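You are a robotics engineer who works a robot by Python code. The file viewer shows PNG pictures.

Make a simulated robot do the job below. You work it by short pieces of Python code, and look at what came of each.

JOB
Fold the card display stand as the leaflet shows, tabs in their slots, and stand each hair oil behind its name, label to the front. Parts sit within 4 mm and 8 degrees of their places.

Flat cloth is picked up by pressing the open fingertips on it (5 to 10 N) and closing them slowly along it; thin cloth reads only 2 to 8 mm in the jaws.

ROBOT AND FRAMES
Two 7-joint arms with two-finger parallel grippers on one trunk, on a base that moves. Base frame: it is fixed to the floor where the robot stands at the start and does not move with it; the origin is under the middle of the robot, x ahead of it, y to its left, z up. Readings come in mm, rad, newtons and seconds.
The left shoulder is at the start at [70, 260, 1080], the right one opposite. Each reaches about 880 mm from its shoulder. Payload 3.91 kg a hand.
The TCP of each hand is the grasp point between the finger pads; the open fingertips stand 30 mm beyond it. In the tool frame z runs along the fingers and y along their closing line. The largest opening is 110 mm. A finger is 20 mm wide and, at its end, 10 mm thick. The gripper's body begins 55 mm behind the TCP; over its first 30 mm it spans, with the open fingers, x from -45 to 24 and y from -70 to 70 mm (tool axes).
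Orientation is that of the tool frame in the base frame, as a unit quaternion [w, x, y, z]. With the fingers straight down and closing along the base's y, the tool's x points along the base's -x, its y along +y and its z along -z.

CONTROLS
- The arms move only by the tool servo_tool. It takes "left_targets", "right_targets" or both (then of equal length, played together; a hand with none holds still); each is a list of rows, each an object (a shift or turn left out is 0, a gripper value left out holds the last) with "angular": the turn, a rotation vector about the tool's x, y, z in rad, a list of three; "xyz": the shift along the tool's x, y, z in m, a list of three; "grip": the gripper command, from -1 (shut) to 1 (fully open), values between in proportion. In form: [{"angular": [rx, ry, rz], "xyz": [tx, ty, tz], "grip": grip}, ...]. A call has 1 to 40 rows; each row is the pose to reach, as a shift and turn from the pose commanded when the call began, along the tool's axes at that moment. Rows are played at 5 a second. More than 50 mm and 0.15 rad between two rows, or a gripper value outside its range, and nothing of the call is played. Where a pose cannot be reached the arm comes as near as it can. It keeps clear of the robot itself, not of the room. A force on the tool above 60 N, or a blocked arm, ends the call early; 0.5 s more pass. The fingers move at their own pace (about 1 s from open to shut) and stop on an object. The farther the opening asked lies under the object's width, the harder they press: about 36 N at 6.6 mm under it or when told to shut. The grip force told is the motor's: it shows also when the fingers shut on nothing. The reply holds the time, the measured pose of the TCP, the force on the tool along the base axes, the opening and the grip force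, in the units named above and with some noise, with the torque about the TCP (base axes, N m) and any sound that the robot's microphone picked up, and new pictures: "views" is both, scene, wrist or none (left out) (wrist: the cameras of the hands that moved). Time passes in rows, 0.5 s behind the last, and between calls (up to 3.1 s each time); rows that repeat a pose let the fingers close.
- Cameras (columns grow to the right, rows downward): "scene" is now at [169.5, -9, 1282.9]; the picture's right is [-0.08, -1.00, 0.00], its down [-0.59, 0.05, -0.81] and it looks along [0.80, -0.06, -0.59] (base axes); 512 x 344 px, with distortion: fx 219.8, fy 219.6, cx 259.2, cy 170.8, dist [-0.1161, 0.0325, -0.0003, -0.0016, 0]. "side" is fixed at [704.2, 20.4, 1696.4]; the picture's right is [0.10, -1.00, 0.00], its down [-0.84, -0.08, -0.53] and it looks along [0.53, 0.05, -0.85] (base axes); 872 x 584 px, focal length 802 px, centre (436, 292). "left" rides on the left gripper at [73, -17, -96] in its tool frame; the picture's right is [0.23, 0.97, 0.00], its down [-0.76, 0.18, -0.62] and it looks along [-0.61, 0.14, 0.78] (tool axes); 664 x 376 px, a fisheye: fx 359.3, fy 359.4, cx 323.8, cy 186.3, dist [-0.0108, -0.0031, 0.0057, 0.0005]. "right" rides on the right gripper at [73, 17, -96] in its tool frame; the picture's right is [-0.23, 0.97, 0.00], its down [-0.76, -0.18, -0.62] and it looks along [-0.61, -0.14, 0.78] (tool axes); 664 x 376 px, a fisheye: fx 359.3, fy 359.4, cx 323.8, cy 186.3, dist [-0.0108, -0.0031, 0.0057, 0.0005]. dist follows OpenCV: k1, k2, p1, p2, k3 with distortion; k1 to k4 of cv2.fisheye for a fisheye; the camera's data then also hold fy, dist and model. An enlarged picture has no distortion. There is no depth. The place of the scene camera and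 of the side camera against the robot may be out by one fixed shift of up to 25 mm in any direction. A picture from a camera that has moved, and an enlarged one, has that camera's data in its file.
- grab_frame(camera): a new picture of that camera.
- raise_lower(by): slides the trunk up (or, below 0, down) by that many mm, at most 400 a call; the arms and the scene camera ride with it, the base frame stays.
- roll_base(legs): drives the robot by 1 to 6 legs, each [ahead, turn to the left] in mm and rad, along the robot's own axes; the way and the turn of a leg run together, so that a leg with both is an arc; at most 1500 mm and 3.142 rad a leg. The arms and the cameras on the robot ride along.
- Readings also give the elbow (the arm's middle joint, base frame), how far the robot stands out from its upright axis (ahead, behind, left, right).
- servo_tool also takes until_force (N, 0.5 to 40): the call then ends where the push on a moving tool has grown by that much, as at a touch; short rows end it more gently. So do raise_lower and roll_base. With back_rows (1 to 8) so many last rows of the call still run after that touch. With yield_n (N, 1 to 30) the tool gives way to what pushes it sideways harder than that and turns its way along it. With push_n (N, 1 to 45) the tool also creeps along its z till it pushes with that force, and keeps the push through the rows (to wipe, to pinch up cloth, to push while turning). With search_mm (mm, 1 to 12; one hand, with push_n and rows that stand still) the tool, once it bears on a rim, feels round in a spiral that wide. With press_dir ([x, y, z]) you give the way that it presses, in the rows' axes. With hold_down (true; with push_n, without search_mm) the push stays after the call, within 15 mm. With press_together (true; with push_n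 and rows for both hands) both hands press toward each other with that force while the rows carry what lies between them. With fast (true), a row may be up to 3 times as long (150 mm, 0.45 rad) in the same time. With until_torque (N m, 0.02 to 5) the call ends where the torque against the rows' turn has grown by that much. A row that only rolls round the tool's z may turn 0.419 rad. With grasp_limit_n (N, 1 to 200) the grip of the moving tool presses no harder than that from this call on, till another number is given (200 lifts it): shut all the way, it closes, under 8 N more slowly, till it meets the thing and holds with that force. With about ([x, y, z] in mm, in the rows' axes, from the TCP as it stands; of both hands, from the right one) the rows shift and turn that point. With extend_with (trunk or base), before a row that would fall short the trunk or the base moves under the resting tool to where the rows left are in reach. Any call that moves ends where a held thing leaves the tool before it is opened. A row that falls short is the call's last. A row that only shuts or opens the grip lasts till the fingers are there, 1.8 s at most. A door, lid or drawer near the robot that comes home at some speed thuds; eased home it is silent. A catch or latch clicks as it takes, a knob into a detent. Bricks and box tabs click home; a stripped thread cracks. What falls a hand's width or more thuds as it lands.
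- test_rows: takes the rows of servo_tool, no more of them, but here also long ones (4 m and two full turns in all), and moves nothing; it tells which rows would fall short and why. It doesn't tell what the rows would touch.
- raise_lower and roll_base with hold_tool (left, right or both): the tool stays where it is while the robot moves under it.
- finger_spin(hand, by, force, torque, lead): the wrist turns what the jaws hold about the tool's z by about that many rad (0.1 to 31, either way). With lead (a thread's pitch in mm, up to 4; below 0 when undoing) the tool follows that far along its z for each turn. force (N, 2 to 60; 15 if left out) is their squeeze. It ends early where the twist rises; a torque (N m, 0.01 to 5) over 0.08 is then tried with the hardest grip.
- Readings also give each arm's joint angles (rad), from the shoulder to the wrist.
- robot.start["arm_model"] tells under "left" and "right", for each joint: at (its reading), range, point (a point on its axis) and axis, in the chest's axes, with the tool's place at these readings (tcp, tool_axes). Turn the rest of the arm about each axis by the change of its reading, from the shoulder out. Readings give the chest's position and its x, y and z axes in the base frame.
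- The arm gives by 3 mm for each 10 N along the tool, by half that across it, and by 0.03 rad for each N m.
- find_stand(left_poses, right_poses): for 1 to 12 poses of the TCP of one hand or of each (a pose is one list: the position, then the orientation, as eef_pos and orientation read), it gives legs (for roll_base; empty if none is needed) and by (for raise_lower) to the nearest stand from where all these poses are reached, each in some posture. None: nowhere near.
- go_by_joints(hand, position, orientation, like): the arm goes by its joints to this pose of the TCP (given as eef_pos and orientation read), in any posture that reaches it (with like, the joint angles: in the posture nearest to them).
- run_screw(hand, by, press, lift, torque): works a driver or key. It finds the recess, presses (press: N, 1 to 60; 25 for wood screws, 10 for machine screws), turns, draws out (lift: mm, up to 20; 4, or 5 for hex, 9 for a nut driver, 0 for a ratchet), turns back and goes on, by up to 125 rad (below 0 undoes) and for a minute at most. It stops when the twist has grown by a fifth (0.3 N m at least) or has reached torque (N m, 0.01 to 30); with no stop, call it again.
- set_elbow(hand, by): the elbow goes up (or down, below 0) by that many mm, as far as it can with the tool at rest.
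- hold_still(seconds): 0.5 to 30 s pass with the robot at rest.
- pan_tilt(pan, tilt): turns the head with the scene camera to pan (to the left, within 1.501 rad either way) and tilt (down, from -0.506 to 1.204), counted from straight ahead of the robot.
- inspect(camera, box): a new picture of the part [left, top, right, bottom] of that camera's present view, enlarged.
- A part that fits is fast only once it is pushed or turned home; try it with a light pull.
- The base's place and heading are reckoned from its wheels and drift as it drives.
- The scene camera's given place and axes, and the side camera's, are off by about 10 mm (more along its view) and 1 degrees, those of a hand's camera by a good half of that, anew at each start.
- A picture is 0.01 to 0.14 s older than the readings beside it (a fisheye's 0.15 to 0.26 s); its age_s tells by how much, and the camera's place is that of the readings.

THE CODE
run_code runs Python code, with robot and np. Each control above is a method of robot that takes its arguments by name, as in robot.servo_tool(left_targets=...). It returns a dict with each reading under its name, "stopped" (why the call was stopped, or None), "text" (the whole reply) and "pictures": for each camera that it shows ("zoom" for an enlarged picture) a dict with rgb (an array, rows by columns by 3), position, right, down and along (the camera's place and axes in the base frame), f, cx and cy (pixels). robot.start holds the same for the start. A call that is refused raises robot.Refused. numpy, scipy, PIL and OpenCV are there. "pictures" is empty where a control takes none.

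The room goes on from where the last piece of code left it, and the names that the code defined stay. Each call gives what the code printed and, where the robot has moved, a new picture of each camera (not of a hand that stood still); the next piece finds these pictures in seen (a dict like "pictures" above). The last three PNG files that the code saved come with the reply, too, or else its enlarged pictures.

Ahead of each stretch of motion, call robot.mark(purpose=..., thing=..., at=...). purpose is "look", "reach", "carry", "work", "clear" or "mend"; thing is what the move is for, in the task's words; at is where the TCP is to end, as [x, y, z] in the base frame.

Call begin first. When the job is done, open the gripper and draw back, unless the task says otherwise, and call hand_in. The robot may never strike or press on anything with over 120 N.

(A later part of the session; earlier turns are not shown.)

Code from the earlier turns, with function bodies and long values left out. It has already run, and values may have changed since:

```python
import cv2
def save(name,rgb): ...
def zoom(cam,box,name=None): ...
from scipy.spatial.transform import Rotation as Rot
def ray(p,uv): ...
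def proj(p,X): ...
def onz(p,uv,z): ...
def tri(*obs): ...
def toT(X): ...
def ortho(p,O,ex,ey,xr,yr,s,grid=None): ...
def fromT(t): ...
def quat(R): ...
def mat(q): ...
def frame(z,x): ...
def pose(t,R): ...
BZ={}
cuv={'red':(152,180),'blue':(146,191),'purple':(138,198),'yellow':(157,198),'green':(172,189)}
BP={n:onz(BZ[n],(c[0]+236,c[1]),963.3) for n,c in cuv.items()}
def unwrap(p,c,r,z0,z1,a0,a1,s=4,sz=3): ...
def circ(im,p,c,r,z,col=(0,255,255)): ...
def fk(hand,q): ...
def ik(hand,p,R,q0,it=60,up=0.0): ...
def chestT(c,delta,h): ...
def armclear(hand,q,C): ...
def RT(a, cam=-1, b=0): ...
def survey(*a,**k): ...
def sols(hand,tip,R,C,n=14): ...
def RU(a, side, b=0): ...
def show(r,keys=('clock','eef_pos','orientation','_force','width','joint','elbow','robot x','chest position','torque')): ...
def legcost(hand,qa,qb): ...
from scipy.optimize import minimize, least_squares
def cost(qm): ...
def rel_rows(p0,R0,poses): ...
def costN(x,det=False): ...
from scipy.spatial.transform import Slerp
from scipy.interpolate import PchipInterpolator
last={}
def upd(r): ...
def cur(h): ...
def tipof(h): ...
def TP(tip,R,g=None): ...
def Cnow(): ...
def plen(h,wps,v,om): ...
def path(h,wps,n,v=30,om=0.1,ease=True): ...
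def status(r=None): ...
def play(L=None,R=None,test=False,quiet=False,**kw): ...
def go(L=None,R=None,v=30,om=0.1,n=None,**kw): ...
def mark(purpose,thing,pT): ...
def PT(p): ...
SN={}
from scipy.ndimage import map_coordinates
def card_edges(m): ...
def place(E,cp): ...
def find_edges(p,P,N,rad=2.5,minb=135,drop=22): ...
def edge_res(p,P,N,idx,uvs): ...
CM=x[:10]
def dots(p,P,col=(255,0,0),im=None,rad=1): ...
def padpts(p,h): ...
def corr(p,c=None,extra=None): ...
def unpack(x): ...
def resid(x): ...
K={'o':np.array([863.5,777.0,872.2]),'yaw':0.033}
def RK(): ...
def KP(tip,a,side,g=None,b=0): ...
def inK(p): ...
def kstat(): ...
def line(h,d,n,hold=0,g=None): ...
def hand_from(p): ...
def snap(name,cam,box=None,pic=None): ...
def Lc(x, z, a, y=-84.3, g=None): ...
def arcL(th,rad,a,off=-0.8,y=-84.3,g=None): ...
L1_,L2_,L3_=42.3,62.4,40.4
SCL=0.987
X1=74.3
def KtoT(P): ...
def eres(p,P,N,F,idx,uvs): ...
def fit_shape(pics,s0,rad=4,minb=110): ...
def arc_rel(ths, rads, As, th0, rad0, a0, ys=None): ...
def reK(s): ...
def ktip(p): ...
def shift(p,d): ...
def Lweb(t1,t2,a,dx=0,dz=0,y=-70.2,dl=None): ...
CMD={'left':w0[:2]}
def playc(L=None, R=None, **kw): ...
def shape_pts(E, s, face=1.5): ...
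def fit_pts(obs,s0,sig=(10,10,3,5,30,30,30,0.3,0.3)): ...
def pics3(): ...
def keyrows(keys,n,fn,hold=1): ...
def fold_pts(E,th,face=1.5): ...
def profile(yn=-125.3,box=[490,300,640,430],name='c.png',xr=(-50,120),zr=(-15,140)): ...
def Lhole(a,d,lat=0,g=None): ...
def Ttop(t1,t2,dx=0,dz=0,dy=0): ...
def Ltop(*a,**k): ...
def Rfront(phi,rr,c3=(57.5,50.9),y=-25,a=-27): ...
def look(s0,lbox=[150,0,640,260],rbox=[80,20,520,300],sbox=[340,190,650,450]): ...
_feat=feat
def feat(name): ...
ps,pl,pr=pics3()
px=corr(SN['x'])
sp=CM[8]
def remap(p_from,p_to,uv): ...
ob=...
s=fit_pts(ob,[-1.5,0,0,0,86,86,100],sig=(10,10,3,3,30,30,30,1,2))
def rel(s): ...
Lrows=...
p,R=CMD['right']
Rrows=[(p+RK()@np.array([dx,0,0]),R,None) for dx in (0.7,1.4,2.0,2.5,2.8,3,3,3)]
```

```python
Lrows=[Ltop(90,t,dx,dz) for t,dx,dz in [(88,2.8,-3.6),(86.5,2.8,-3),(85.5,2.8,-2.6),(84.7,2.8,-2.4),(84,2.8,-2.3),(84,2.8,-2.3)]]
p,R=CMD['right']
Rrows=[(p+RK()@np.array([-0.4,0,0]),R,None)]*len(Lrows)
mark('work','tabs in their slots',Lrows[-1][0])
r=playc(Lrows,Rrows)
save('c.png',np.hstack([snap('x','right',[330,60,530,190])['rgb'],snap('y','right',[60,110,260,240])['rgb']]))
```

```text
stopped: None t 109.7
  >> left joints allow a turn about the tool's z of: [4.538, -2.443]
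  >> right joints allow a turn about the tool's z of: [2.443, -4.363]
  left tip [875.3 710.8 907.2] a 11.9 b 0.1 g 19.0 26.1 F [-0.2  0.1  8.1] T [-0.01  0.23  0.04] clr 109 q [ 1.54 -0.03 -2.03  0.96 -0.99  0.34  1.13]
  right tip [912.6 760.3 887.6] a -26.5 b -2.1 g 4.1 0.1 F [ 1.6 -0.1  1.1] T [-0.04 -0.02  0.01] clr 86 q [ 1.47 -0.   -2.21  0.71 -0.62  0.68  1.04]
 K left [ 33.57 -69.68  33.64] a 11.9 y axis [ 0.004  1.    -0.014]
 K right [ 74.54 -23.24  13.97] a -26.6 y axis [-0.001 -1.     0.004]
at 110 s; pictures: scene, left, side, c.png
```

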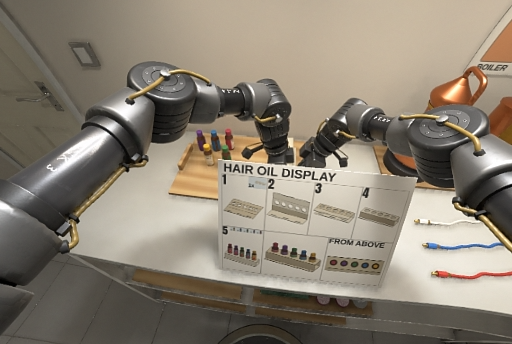

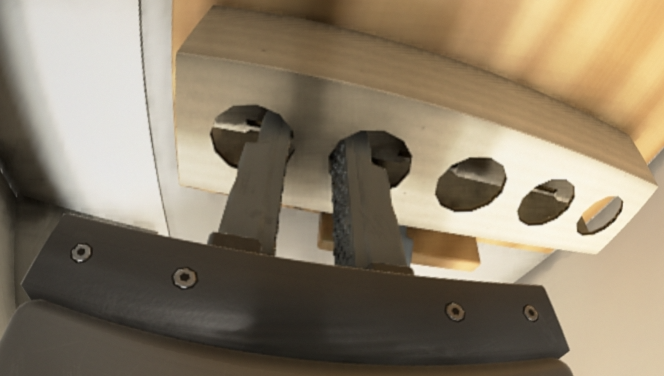

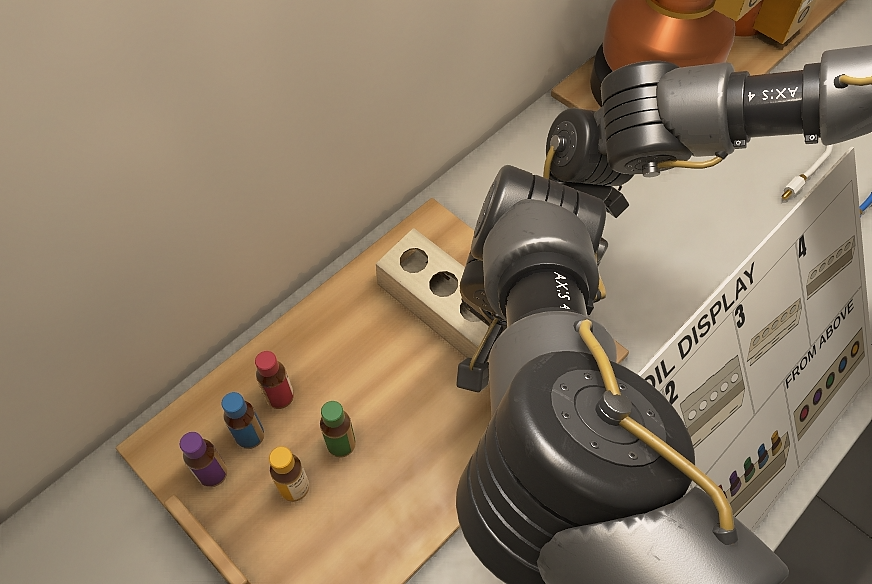

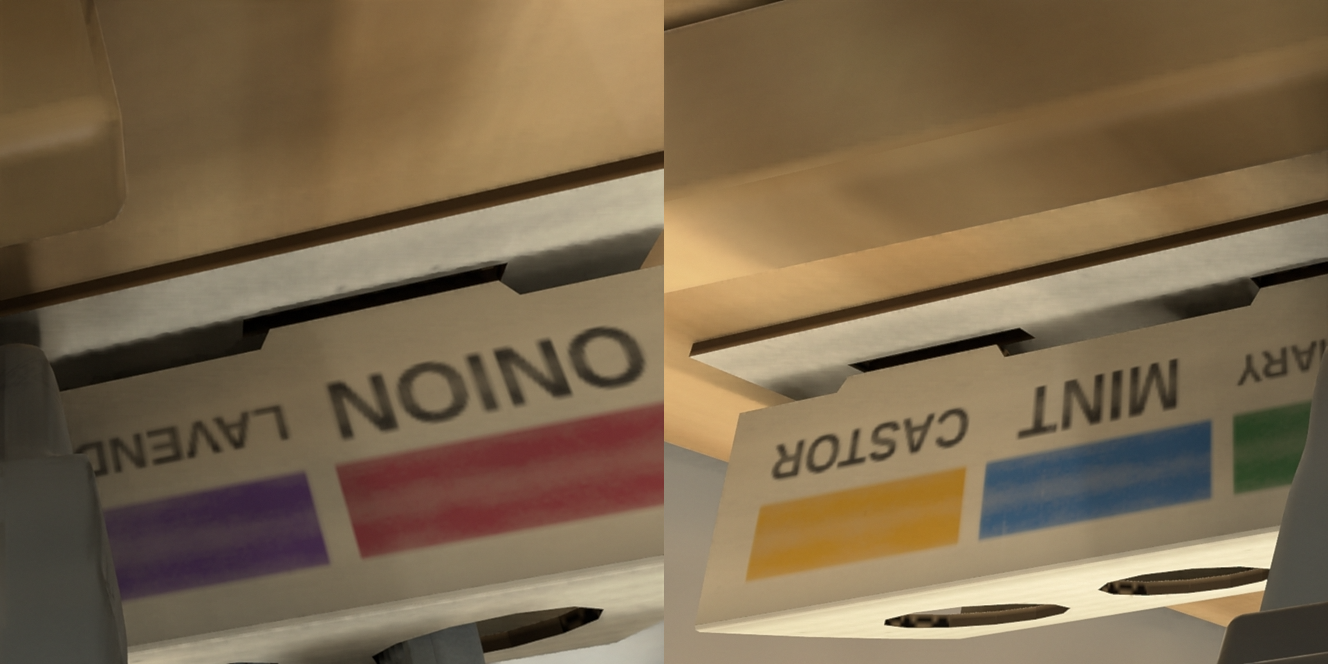

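```python
def tabfit(sl,tb,rt):
    # sl: slot outer corners (near tab far end, near end, far tab far end, near end); tb, rt: tab tip and root corners in the same order
    px,py=corr(SN['x']),corr(SN['y']); pp=[px,px,py,py]; sg=[(-1,1),(-1,-1),(1,1),(1,-1)]
    def f(v):
        out=[]
        for p,(c,e),a,b,c2 in zip(pp,sg,sl,tb,rt):
            p=shift(p,v[:6])
            out+=list(proj(p,KtoT(np.array([(CM[7]-X1)*SCL,(c*sp+e*CM[9])*SCL,1.5])))[0]-a)
            if b: out+=list(proj(p,KtoT(np.array([v[6],(c*sp+e*v[8])*SCL,v[7]])))[0]-b)
            if c2: out+=list(proj(p,KtoT(np.array([v[9],(c*sp+e*v[11])*SCL,v[10]])))[0]-c2)
        return np.r_[out,v[:3]/3,v[3:6]/8,(v[8]-16.5),(v[11]-18.2),(v[6]-v[9])/1.0,(v[10]-v[7]-3)/1.0]
    o=least_squares(f,np.r_[np.zeros(6),63,2,16.5,63,5,18.2]); print('slot x',(CM[6]-X1)*SCL,(CM[7]-X1)*SCL,'tab outer tip x,z,hw',o.x[6:9],'root',o.x[9:],'res',np.abs(o.fun).max(),o.x[:6])
tabfit([(243,322),(504,263),(185,365),(358,328)],[(269,329),(502,280),(182,378),(333,344)],[(261,349),(521,295),(174,392),(342,357)])
```

```text
slot x 60.110915834959215 64.61392714950928 tab outer tip x,z,hw [67.264  5.864 16.551] root [66.675  8.56  18.349] res 1.598476141235551 [ 1.472 -0.134  0.274 -2.164 -0.738 -3.035]
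at 110 s; pictures: none, as the robot has not moved
```

```python
Lrows=[Ltop(90,t,dx,dz) for t,dx,dz in [(85,2.4,-2.7),(86,2.0,-3.1),(87,1.8,-3.5),(87.5,1.8,-3.6),(88,1.8,-3.7)]+[(88.3,1.8,-3.8)]*7]
p,R=CMD['right']
Rrows=[(p+RK()@np.array([dx,0,dz]),R,None) for dx,dz in [(-0.7,-1),(-1.4,-2),(-2,-3),(-2.4,-3),(-2.8,-3),(-3.2,-3),(-3.6,-3),(-4,-3.2),(-4.3,-3.5),(-4.6,-3.8),(-4.6,-3.8),(-4.6,-3.8)]]
mark('work','tabs in their slots',Rrows[-1][0])
r=playc(Lrows,Rrows)
save('c.png',np.hstack([snap('x','right',[330,60,530,190])['rgb'],snap('y','right',[60,110,260,240])['rgb']]))
```

```text
stopped: None t 112.2
  >> left joints allow a turn about the tool's z of: [4.538, -2.443]
  >> right joints allow a turn about the tool's z of: [2.443, -4.363]
  left tip [874.8 710.3 904.2] a 7.9 b -0.1 g 19.0 26.1 F [-1.3  0.7 10.3] T [0.03 0.27 0.08] clr 108 q [ 1.55 -0.09 -2.07  0.89 -1.03  0.36  1.12]
  right tip [909.3 759.8 885.2] a -26.5 b -2.1 g 4.1 0.0 F [4.2 0.2 0. ] T [ 0.   -0.08 -0.01] clr 82 q [ 1.46 -0.02 -2.21  0.69 -0.62  0.68  1.04]
 K left [ 32.98 -70.12  30.58] a 7.8 y axis [ 0.001  1.    -0.012]
 K right [ 71.22 -23.43  11.57] a -26.6 y axis [-0.003 -1.     0.004]
at 112 s; pictures: scene, right, left, side, c.png
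```

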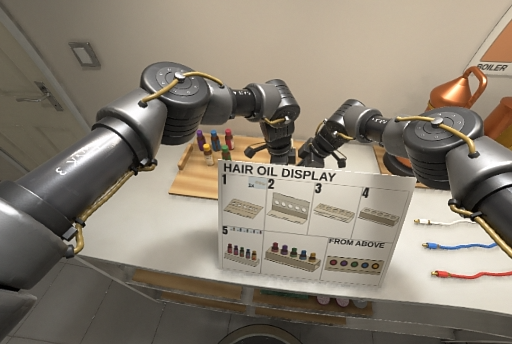

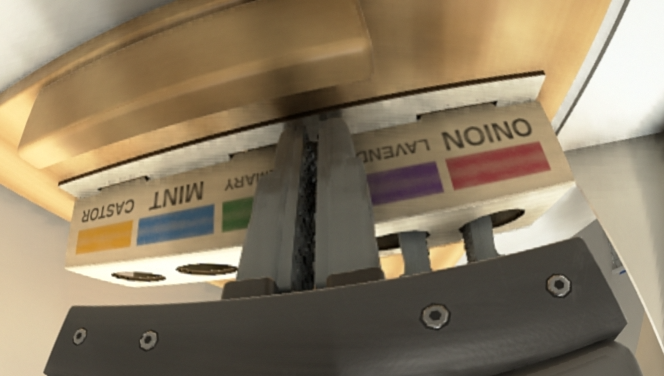

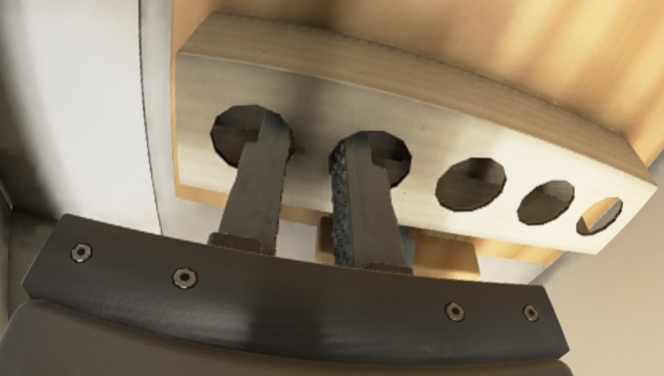

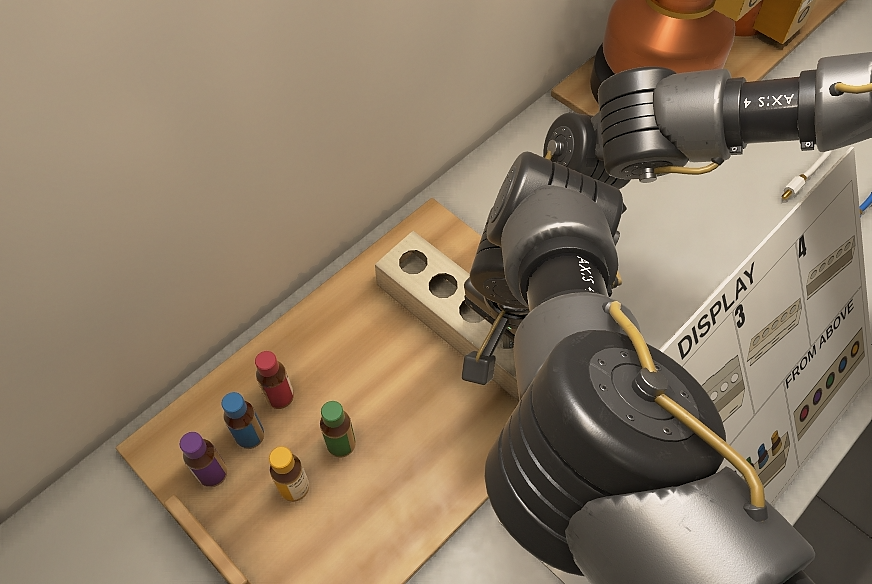

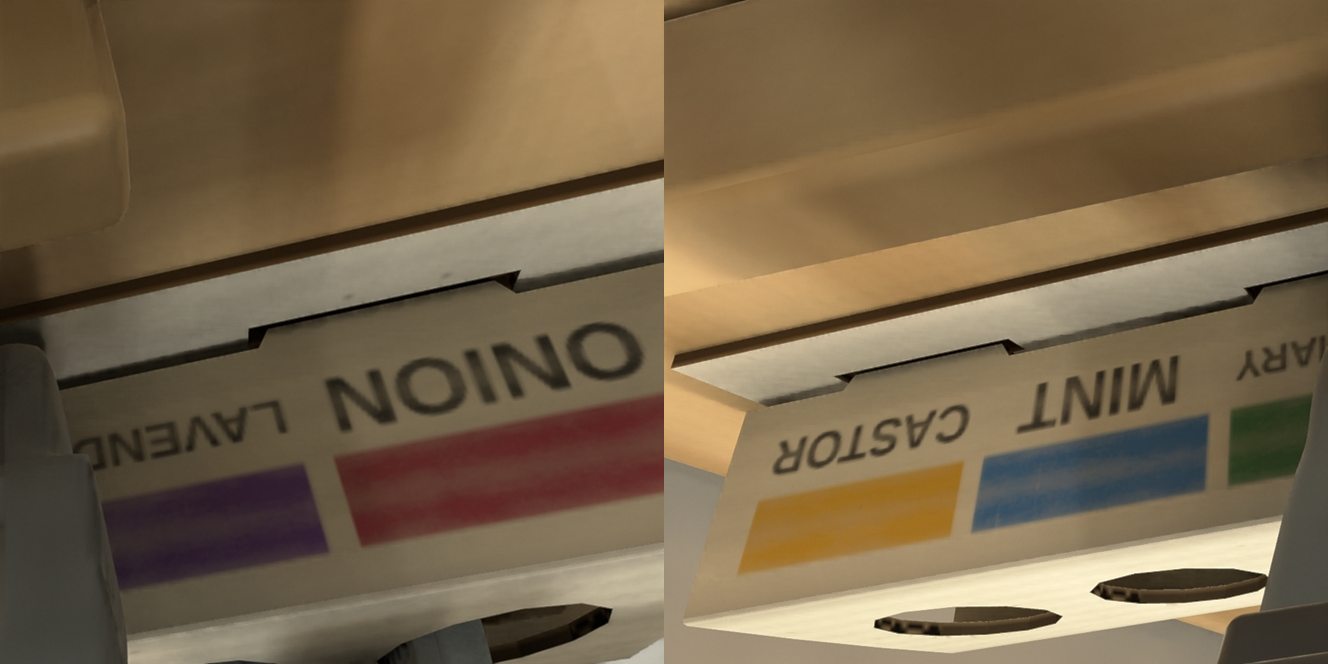

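```python
tabfit([(249,329),(521,270),(169,377),(347,339)],[(266,329),(497,280),(186,378),(339,343)],[(259,347),(516,294),(178,391),(347,355)])
Lrows=[Ltop(90,t,dx,dz) for t,dx,dz in [(89,1.8,-4.2),(89.7,1.7,-5),(90.4,1.6,-6),(91,1.5,-7),(91.3,1.5,-8),(91.3,1.5,-8),(91.3,1.5,-8)]]
p,R=CMD['right']
Rrows=[(p+RK()@np.array([dx,0,dz]),R,None) for dx,dz in [(0,-0.8),(0.2,-1.6),(0.6,-2.2),(1.2,-2.5),(1.8,-2.5),(2.2,-2.5),(2.2,-2.5)]]
mark('work','tabs in their slots',Lrows[-1][0])
r=playc(Lrows,Rrows); print(r['text'])
save('c.png',np.hstack([snap('x','right',[330,60,530,190])['rgb'],snap('y','right',[60,110,260,240])['rgb']]))
```

```text
slot x 60.110915834959215 64.61392714950928 tab outer tip x,z,hw [63.201  1.281 16.686] root [62.809  3.901 18.397] res 1.8075401012363272 [ 2.086 -0.275  0.17  -3.564 -1.319  0.058]
stopped: None t 113.7
  >> left joints allow a turn about the tool's z of: [4.538, -2.443]
  >> right joints allow a turn about the tool's z of: [2.443, -4.363]
  >> heard: click, click, click
  left tip [873.4 709.8 903.2] a 5.5 b -0.3 g 19.0 25.9 F [-0.   0.8 19.5] T [-0.18  0.01  0.14] clr 106 q [ 1.54 -0.14 -2.11  0.82 -1.06  0.39  1.11]
  right tip [909.8 757.5 882.8] a -26.7 b -2.0 g 4.1 0.1 F [1.  0.4 0.3] T [ 0.01 -0.02 -0.01] clr 80 q [ 1.46 -0.01 -2.21  0.69 -0.61  0.68  1.04]
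 K left [ 31.61 -70.49  29.64] a 5.4 y axis [ 0.001  1.    -0.013]
 K right [ 71.55 -25.79   9.22] a -26.8 y axis [-0. -1.  0.]
clock: 113.7
left_eef_pos: [1123.0, -29.4, 933.1]
left_orientation: [0.043, 0.311, 0.949, -0.021]
left_force: [0.5, 0.6, 19.5]
left_wrist_torque: [-0.13, 0.13, 0.14]
left_width: 19.0
left_finger_force: 25.9
left_joint angles: [1.543, -0.14, -2.107, 0.824, -1.061, 0.387, 1.112]
left_elbow: [883.2, -69.9, 1276.0]
right_eef_pos: [1194.6, -27.0, 909.6]
right_orientation: [-0.072, 0.924, -0.303, -0.22]
right_force: [1.0, -0.3, 0.3]
right_wrist_torque: [-0.01, -0.02, -0.01]
right_width: 4.1
right_finger_force: 0.1
right_joint angles: [1.457, -0.014, -2.211, 0.693, -0.613, 0.682, 1.038]
right_elbow: [1208.7, -322.2, 1236.8]
left joints allow a turn about the tool's z of: [4.538, -2.443]
right joints allow a turn about the tool's z of: [2.443, -4.363]
trunk travel left (down, up): [-810.0, 130.0]
robot x, y, heading: [750.7, -524.1, 0.891]
stands out: [726.0, 284.0, 324.0, 329.0]
chest position: [748.8, -528.5, 1301.5]
chest axes: [[0.6238, 0.7816, 0.0018], [-0.7816, 0.6238, 0.0004], [-0.0008, -0.0016, 1.0]]
head pan, tilt: [0.15, 0.85]
heard: click, click, click
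at 114 s; pictures: scene, side, c.png
```

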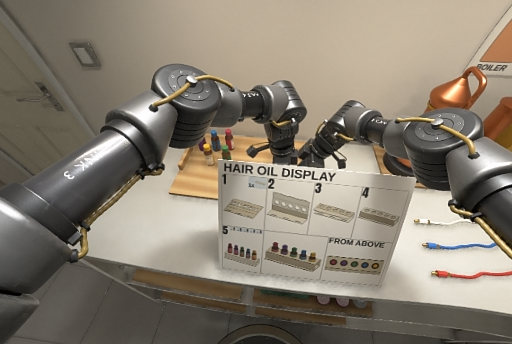

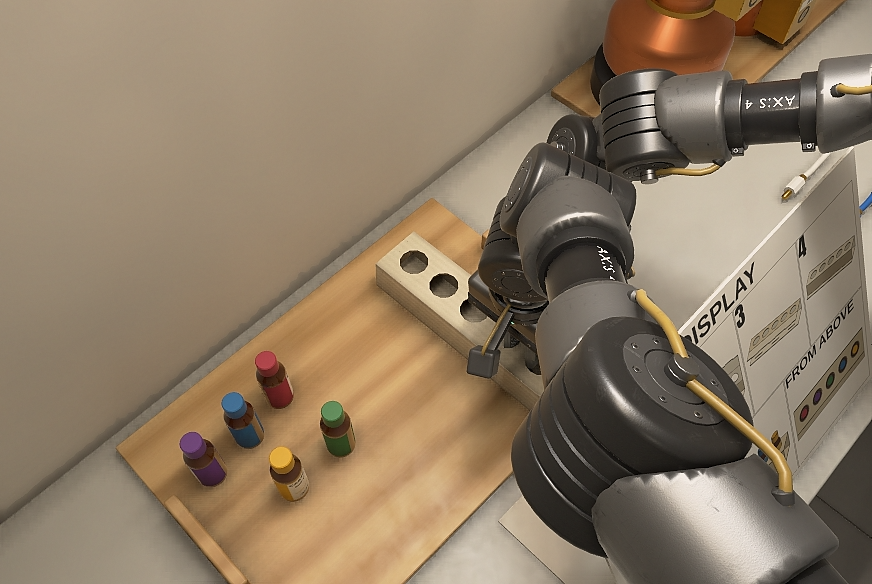

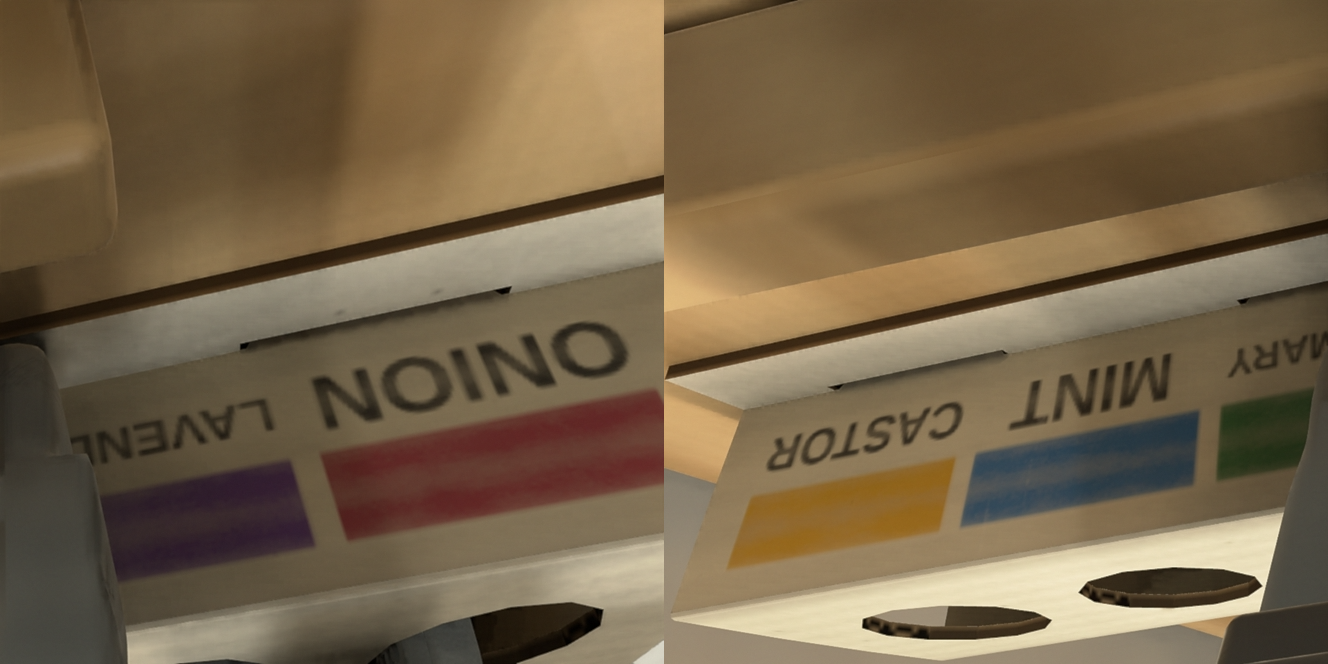

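```python
Lrows=[Ltop(90,t,dx,dz) for t,dx,dz in [(90.5,1.2,-5),(90,1,-2),(90,1,1),(90,1,4),(90,1,6)]]; Lrows+=[Lrows[-1]]*2
Rrows=keyrows(np.array([[71.5,-25,9],[80,-28,20],[92,-38,45],[110,-50,70]]),7,lambda x,y,z:KP((x,y,z),-27,1),hold=0)
mark('work','tabs in their slots',Lrows[-1][0])
r=playc(Lrows,Rrows)
look([-1,-0.5,0.3,0,90,90,90,0,5]); save('c.png',snap('x','right',[100,40,460,260])['rgb'])
```

```text
stopped: None t 116.3
  >> left joints allow a turn about the tool's z of: [4.538, -2.269]
  >> right joints allow a turn about the tool's z of: [2.443, -4.363]
  left tip [873.4 709.2 907.7] a 6.8 b -0.4 g 19.0 26.1 F [ 0.6 -1.1 -0.9] T [-0.01  0.02 -0.01] clr 112 q [ 1.56 -0.11 -2.07  0.88 -1.06  0.37  1.12]
  right tip [950.  736.7 944.7] a -26.7 b -2.2 g 4.1 0.0 F [ 0.6 -0.  -0.7] T [0.   0.01 0.  ] clr 137 q [ 1.63  0.2  -2.14  1.11 -0.65  0.55  1.11]
 K left [ 31.55 -71.13  34.11] a 6.7 y axis [ 0.005  1.    -0.016]
 K right [110.04 -49.61  71.12] a -26.8 y axis [-0.001 -1.     0.005]
at 116 s; pictures: scene, right, left, side, b.png, a.png, c.png
```

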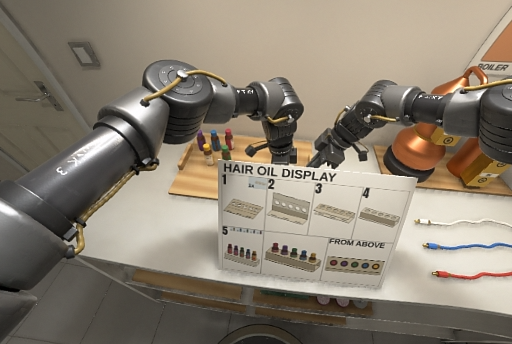

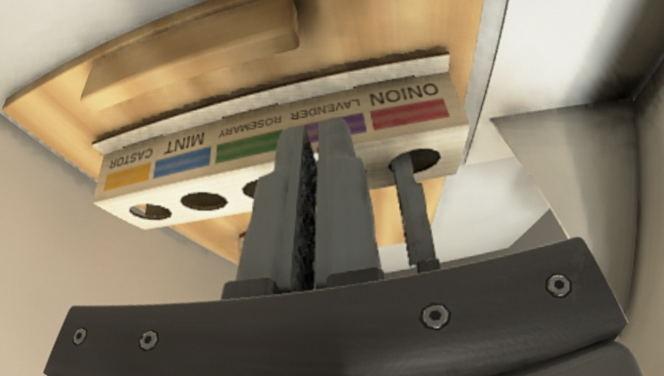

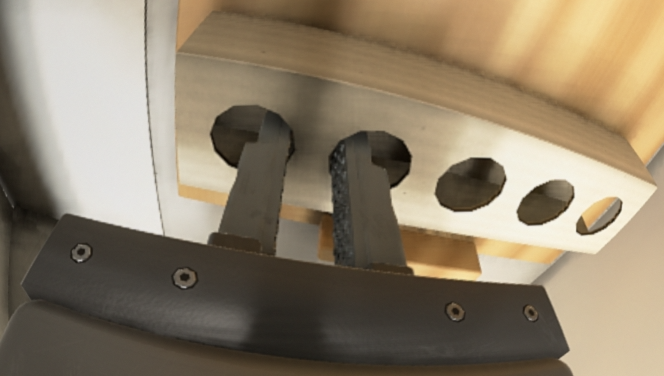

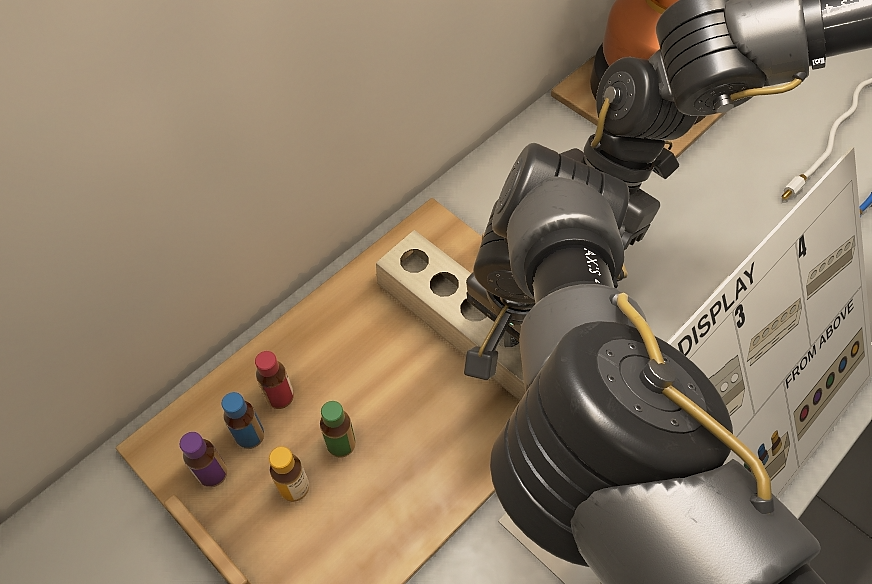

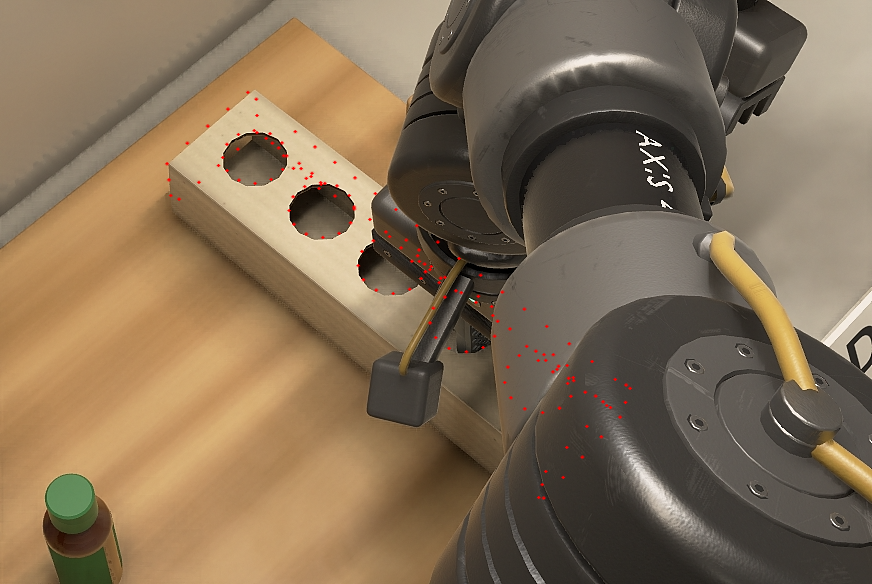

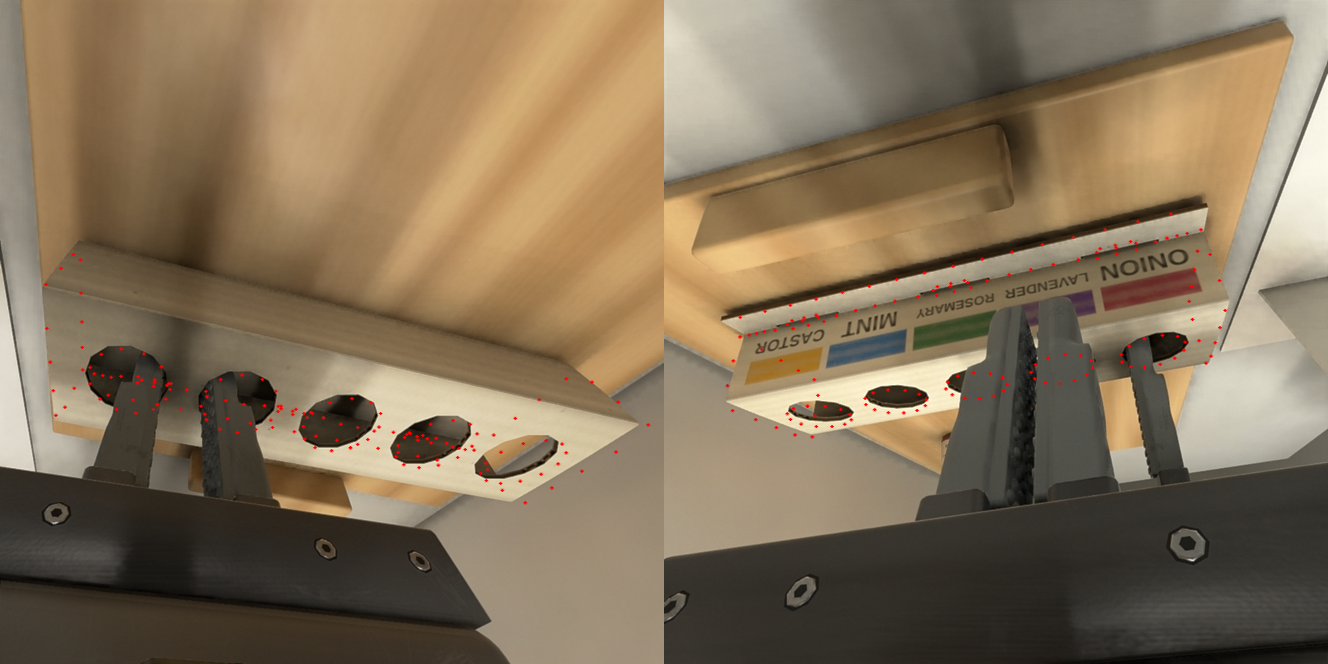

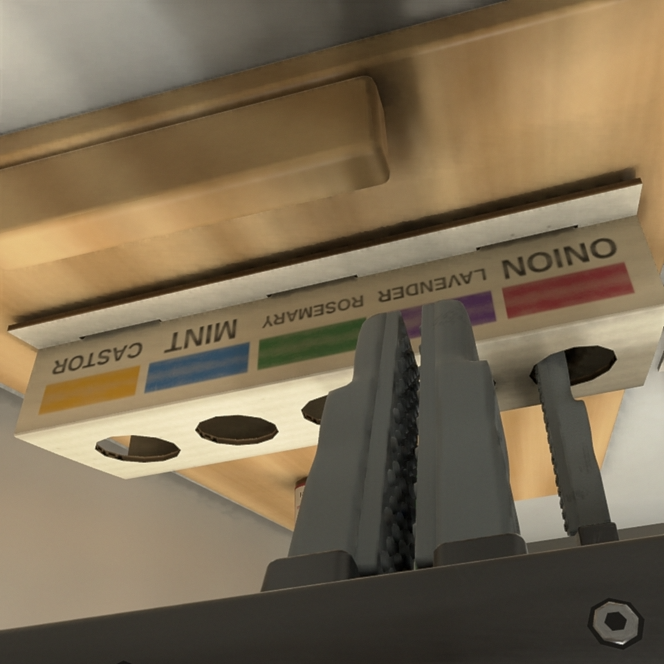

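```python
Lrows=[Ltop(90,90,1,dz) for dz in (4.5,2.5,1.2)]; Lrows+=[(*Lrows[-1][:2],36)]
mark('carry','card display stand',Lrows[-1][0])
r=playc(Lrows)
def pathc(h,wps,n=None,v=30,om=0.11,g0=None,hold=0):
    P=[CMD[h]]+[w[:2] for w in wps]
    s=np.r_[0,np.cumsum([max(np.linalg.norm(b[0]-a[0])/(w[3] if len(w)>3 else v),Rot.from_matrix(a[1].T@b[1]).magnitude()/om,1e-3) for a,b,w in zip(P[:-1],P[1:],wps)])]
    n=n or int(min(40,np.ceil(s[-1])+(2 if s[-1]>3.5 else 0))); s=s/s[-1]
    g=[last[h+'_width'] if g0 is None else g0]
    for w in wps: g.append(w[2] if w[2] is not None else g[-1])
    hasg=any(w[2] is not None for w in wps)
    pp=PchipInterpolator(s,np.array([p[0] for p in P])); sl=Slerp(s,Rot.from_matrix([p[1] for p in P]))
    k=np.ones(n)
    if n>=6: k[0]=k[-1]=0.4;k[1]=k[-2]=0.8
    rows=[(pp(x),sl(x).as_matrix(),np.interp(x,s,g) if hasg else None) for x in np.clip(np.cumsum(k)/k.sum(),0,1)]
    return rows+[rows[-1]]*hold
def RV(az): a=np.radians(az); return frame([0,0,-1],[np.cos(a),np.sin(a),0])
p,R=CMD['left']
Lw=[(p-R[:,2]*25,R,None,10),TP((800,715,1000),RV(183)),TP((650,735,1040),RV(180))]
Rw=[TP((1005,710,1080),RU(-15,1)),TP((1040,670,1195),RU(-6,1)),TP((1066,526,1215),RU(0,1))]
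Lrows=pathc('left',Lw,16); Rrows=pathc('right',Rw,16)
print(robot.test_rows(left_targets=rel_rows(*CMD['left'],Lrows),right_targets=rel_rows(*CMD['right'],Rrows))['text'])
mark('clear','card display stand',Lrows[-1][0])
r=playc(Lrows,Rrows)
snap('Sx','side',[340,190,650,450]); save('b.png',SN['Sx']['rgb'])
```

```text
stopped: None t 117.4
  >> left joints allow a turn about the tool's z of: [4.538, -2.443]
  left tip [873.4 709.4 904.2] a 6.8 b -0.5 g 35.5 0.1 F [-0.8  1.3  0.1] T [-0.01  0.01 -0.01] clr 108 q [ 1.54 -0.11 -2.08  0.86 -1.05  0.37  1.12]
  right tip [950.2 737.  944.6] a -26.7 b -2.2 g 4.1 0.0 F [-0.1  0.6 -0.4] T [-0.02 -0.01 -0.01] clr 137 q [ 1.63  0.2  -2.14  1.11 -0.65  0.55  1.1 ]
 K left [ 31.53 -70.96  30.61] a 6.7 y axis [ 0.005  1.    -0.018]
 K right [110.22 -49.36  71.02] a -26.8 y axis [-0.001 -1.     0.005]
every row is in reach
stopped: None t 121.1
  >> left joints allow a turn about the tool's z of: [4.014, -2.269]
  >> right joints allow a turn about the tool's z of: [1.222, -4.712]
  left tip [ 647.9  735.6 1040.2] a 0.4 b -0.2 g 35.5 0.1 F [0.1 0.6 0.9] T [ 0.02  0.06 -0.03] clr 201 q [ 1.86  0.26 -2.2   1.1  -1.19  0.51  0.81]
  right tip [1064.8  526.4 1218.3] a 0.3 b -0.0 g 4.1 0.2 F [ 0.8 -0.2  0.5] T [-0.    0.04 -0.01] clr 251 q [ 2.4   0.42 -1.96  2.08 -1.18  0.64  1.68]
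 K left [-191.22  -27.46  166.6 ] a 0.4 y axis [ 0.075  0.997 -0.004]
 K right [ 208.31 -268.15  344.7 ] a 0.3 y axis [-0.08  -0.997  0.   ]
at 121 s; pictures: scene, right, left, side, b.png
```

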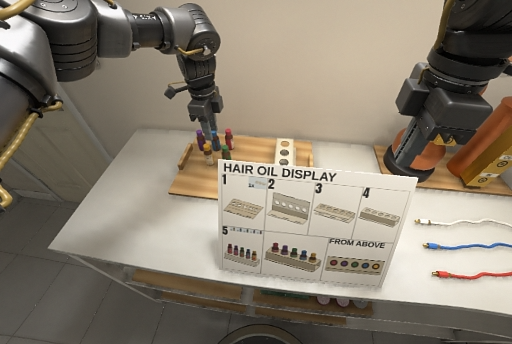

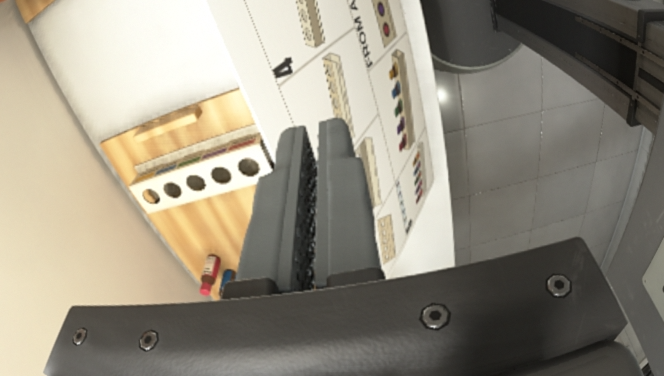

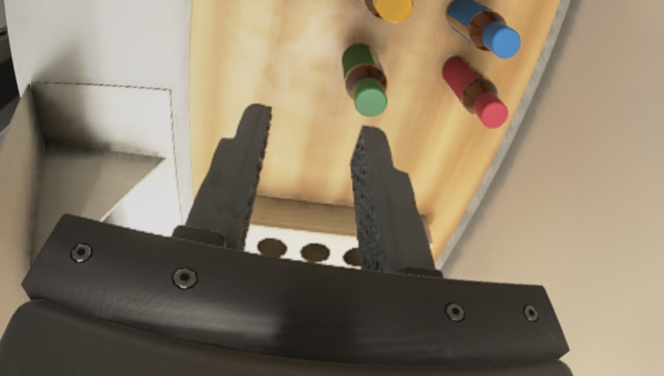

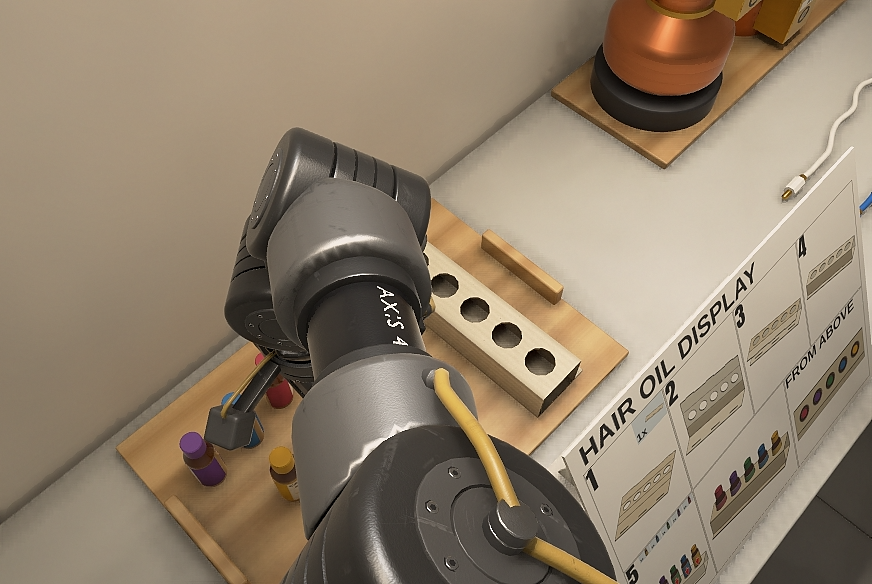

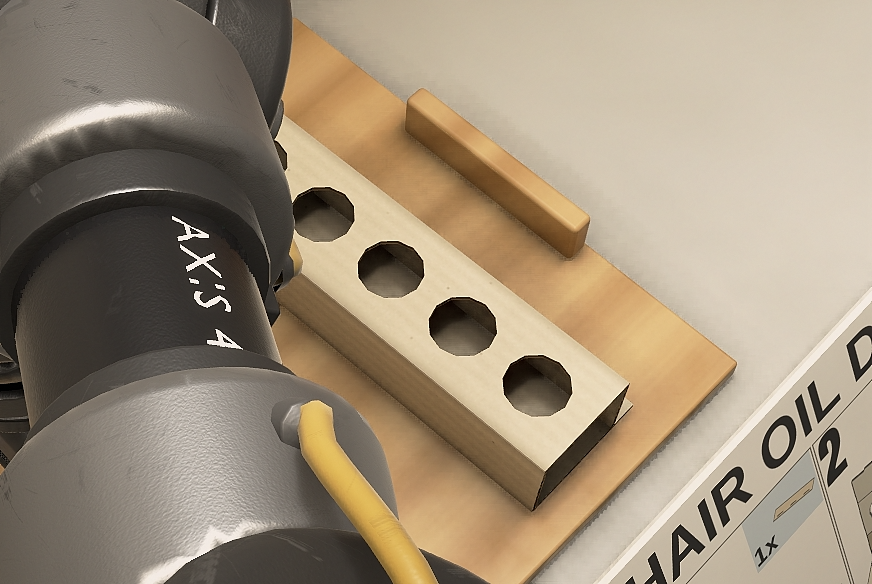

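```python
HE=np.array([(CM[4]*np.cos(a),i*CM[3]+CM[4]*np.sin(a),-np.cos(a),-np.sin(a)) for i in range(-2,3) for a in np.radians(np.arange(15,360,30))])
ZT=873.6+L1_+1.5
def fit_top(p,c0,minb=110,rad=3.5,freez=False):
    c=np.array([*c0[:4],SCL],float)
    for it in range(3):
        P,N=place(HE,c); idx,uvs=find_edges(p,P,N,rad=rad,minb=minb,drop=35)
        k=[0,1,2,3] if freez else [0,1,3]
        def f(v):
            cc=c.copy(); cc[k]=v; return edge_res(p,*place(HE,cc),idx,uvs)
        o=least_squares(f,c[k],loss='cauchy',f_scale=0.5); c[k]=o.x
    return c,len(idx),np.median(np.abs(o.fun))
c0=np.r_[KtoT(np.array([31,0,L1_+1.5])),K['yaw']]
TOP,n_,e_=fit_top(corr(SN['Sx']),c0); print(TOP,n_,e_,inK(TOP[:3]),np.degrees(TOP[3]),np.degrees(K['yaw']))
K['yaw']=TOP[3]; K['o']=TOP[:3]-RK()@np.array([31.2,0,L1_+1.5])
profile(-CM[2]*SCL,box=[500,340,620,425],xr=(-20,100),zr=(-15,60))
# bottles: fit cap rim and body silhouette in the first side zooms
def fit_cap(p,c,zc,r=10.8):
    im=np.asarray(p['rgb']).astype(float); c=np.array(c[:2],float)
    for it in range(3):
        pts=[]
        away=np.arctan2(*(c-p['position'][:2])[::-1])
        for a in away+np.radians(np.arange(-80,81,8)):
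            d=np.array([np.cos(a),np.sin(a),0]); ts=np.linspace(r-0.7-1.2*(it==0),r+2.5,50); uv=proj(p,np.r_[c,zc]+ts[:,None]*d)
            v=np.stack([map_coordinates(im[:,:,k],[uv[:,1],uv[:,0]],order=1) for k in range(3)],1); v/=v.sum(1,keepdims=True)
            j=np.argmax(np.linalg.norm(v[4:]-v[:-4],axis=1))+2; pts.append(c+ts[j]*d[:2])
        pts=np.array(pts); o=least_squares(lambda v:np.linalg.norm(pts-v[:2],axis=1)-v[2],[*c,r],loss='cauchy',f_scale=0.1); c=o.x[:2]; r=o.x[2]
    return c,r
def unwrapT(p,c,r,z0,z1,a0,a1,s=4,sz=2.5,R=None):
    A=np.radians(np.arange(a0,a1,1/s)); zs_=np.arange(z1,z0,-1/sz); AA,ZZ=np.meshgrid(A,zs_)
    P=np.stack([c[0]+r*np.cos(AA).ravel(),c[1]+r*np.sin(AA).ravel(),ZZ.ravel()],1)
    uv=proj(p,P).astype(np.float32)
    im=cv2.remap(np.asarray(p['rgb']).astype(np.uint8),uv[:,0].reshape(AA.shape),uv[:,1].reshape(AA.shape),cv2.INTER_LINEAR)
    for a in range(int(np.ceil(a0/10)*10),int(a1),10):
        x=int((a-a0)*s); cv2.line(im,(x,0),(x,8),(255,255,255),1)
        if a%20==0: cv2.putText(im,str(a),(x-12,20),0,0.4,(255,255,255),1)
    return im
BT={}; ims=[]
for n in BP:
    p=corr(dict(PT(BZ[n]),cam='side'))
    c,r_=fit_cap(p,onz(p,(cuv[n][0]+236,cuv[n][1]),962.5),961.5); BT[n]=c; print(n,c,r_)
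    ims.append(unwrapT(p,c,15.4,872,940,-200,0))
save('a.png',np.vstack(ims))
for n,obs in {'green':[('L1',(410,180)),('L2',(420,320)),('L0',(307,329))],'red':[('L1',(634,194)),('L2',(626,331))],'yellow':[('L2',(532,128)),('L0',(366,230))]}.items():
    print(n,tri((corr(dict(PT(BZ[n]),cam='side')),(cuv[n][0]+236,cuv[n][1])),*[(corr(SN[k]),uv) for k,uv in obs]))
```

```text
[866.713 780.078 917.4     0.08    0.987] 48 0.14706362522767988 [30.329  0.054 43.8  ] 4.580326628739207 4.410983082982108
red [649.261 859.937] 10.749615952095985
blue [598.256 843.988] 10.696656598641436
purple [545.175 835.689] 10.708153969378513
yellow [599.784 766.65 ] 10.699361280001808
green [665.    771.492] 10.713084237030273
green (array([666.082, 773.862, 956.489]), [0.34148679478617505, 0.723553652756899, 0.9431324367697526, 0.6788745989377603])
red (array([650.019, 862.338, 956.814]), [0.32789566278347415, 0.8220946505924377, 1.1075789016893576])
yellow (array([599.729, 767.285, 958.918]), [0.662801314880198, 0.31797445545218217, 0.6696415130092558])
at 121 s; pictures: c.png, a.png
```

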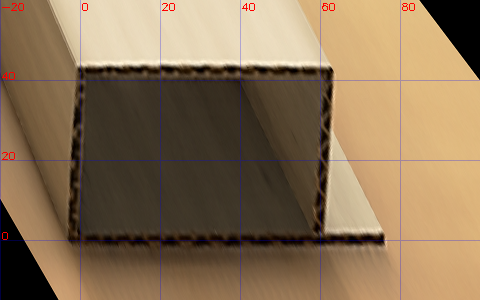

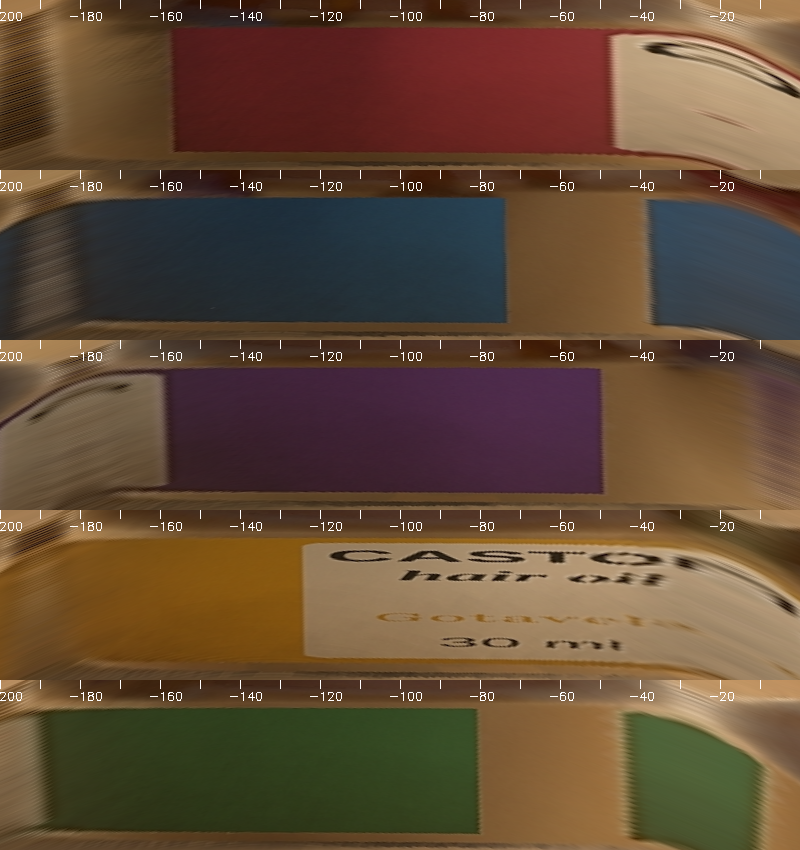

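```python
LAB={'red':7.0,'purple':146.7,'blue':123.3,'green':116.2,'yellow':-68.3}
SLOT={'red':-2,'purple':-1,'green':0,'blue':1,'yellow':2}
for n in BP:
    p=corr(dict(PT(BZ[n]),cam='side')); BT[n]=onz(p,proj(p,np.r_[BT[n],961.5])[0],957.0)[:2]
def hole(n): return place(np.array([[0,SLOT[n]*CM[3],0,0]]),TOP)[0][0]
for de in (20,28):
    C=chestT((912,92),de,1300)
    for n in ('purple','red'): print(de,'pick',n,survey('left',np.r_[BT[n],943],RV(190),C))
    for n,az in (('yellow',150),('red',180),('purple',50)): print(de,'place',n,survey('left',np.r_[hole(n)[:2],946],RV(az),C))
SN['preL']=snap('preL','left',[200,0,560,280])
mark('reach','castor hair oil',np.r_[BT['yellow'],1030])
r=upd(robot.roll_base(legs=[[0,-0.45]],hold_tool='left')); status(r); print(Cnow())
snap('postL','left',[200,0,560,280])
def scene_pts(): return np.vstack([place(HE,TOP)[0]]+[np.stack([c[0]+10.7*np.cos(np.linspace(0,6.28,17)),c[1]+10.7*np.sin(np.linspace(0,6.28,17)),np.full(17,957.)],1) for c in BT.values()])
save('a.png',np.hstack([dots(corr(SN[k]),scene_pts(),(0,0,0)) for k in ('preL','postL')]))
```

```text
20 pick purple n 11 best 233 worst 202 cam 373 q [ 1.71  0.77 -2.44  0.85 -1.    0.56  0.73] el [ 556.  601. 1317.]
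20 pick red n 10 best 197 worst 156 cam 328 q [ 1.69  0.56 -2.47  0.79 -0.96  0.63  0.91] el [ 631.  621. 1314.]
20 place yellow none
20 place red n 12 best 119 worst 119 cam 131 q [ 1.87  0.39 -2.37  1.69 -0.86  0.2   1.61] el [ 695.  617. 1384.]
20 place purple n 11 best 166 worst 166 cam 234 q [ 1.85  0.36 -2.41  1.49 -0.84  0.31 -0.78] el [ 706.  618. 1377.]
28 pick purple n 10 best 239 worst 218 cam 373 q [ 1.85  1.02 -2.55  1.05 -0.97  0.48  0.77] el [ 539.  611. 1335.]
28 pick red n 13 best 214 worst 177 cam 328 q [ 1.81  0.82 -2.55  1.05 -0.91  0.52  0.99] el [ 609.  638. 1339.]
28 place yellow n 13 best 185 worst 143 cam 351 q [ 1.72  0.4  -2.54  0.86 -0.88  0.66  0.61] el [ 767.  651. 1326.]
28 place red n 10 best 119 worst 119 cam 131 q [ 1.56  0.75 -1.76  1.78 -1.38 -0.05  1.52] el [ 648.  649. 1290.]
28 place purple n 12 best 166 worst 166 cam 234 q [ 1.85  0.61 -2.34  1.64 -0.96  0.19 -0.78] el [ 687.  648. 1368.]
stopped: None t 125.6
  left tip [ 653.3  736.1 1040.9] a 0.2 b -0.3 g 35.5 0.1 F [-0.5 -0.6  0.5] T [0.01 0.03 0.02] clr 199 q [ 2.09  1.04 -2.25  1.69 -1.31  0.23  1.  ]
  right tip [1239.8  413.9 1218.5] a 0.1 b -0.5 g 4.1 0.0 F [0.1 1.  0.3] T [ 0.    0.   -0.01] clr 301 q [ 2.39  0.42 -1.96  2.08 -1.19  0.64  1.67]
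(array([ 912.385,   90.307, 1300.6  ]), array([[ 0.409, -0.913, -0.   ],
       [ 0.913,  0.409,  0.   ],
       [-0.   , -0.   ,  1.   ]]))
at 126 s; pictures: scene, right, left, side, a.png
```

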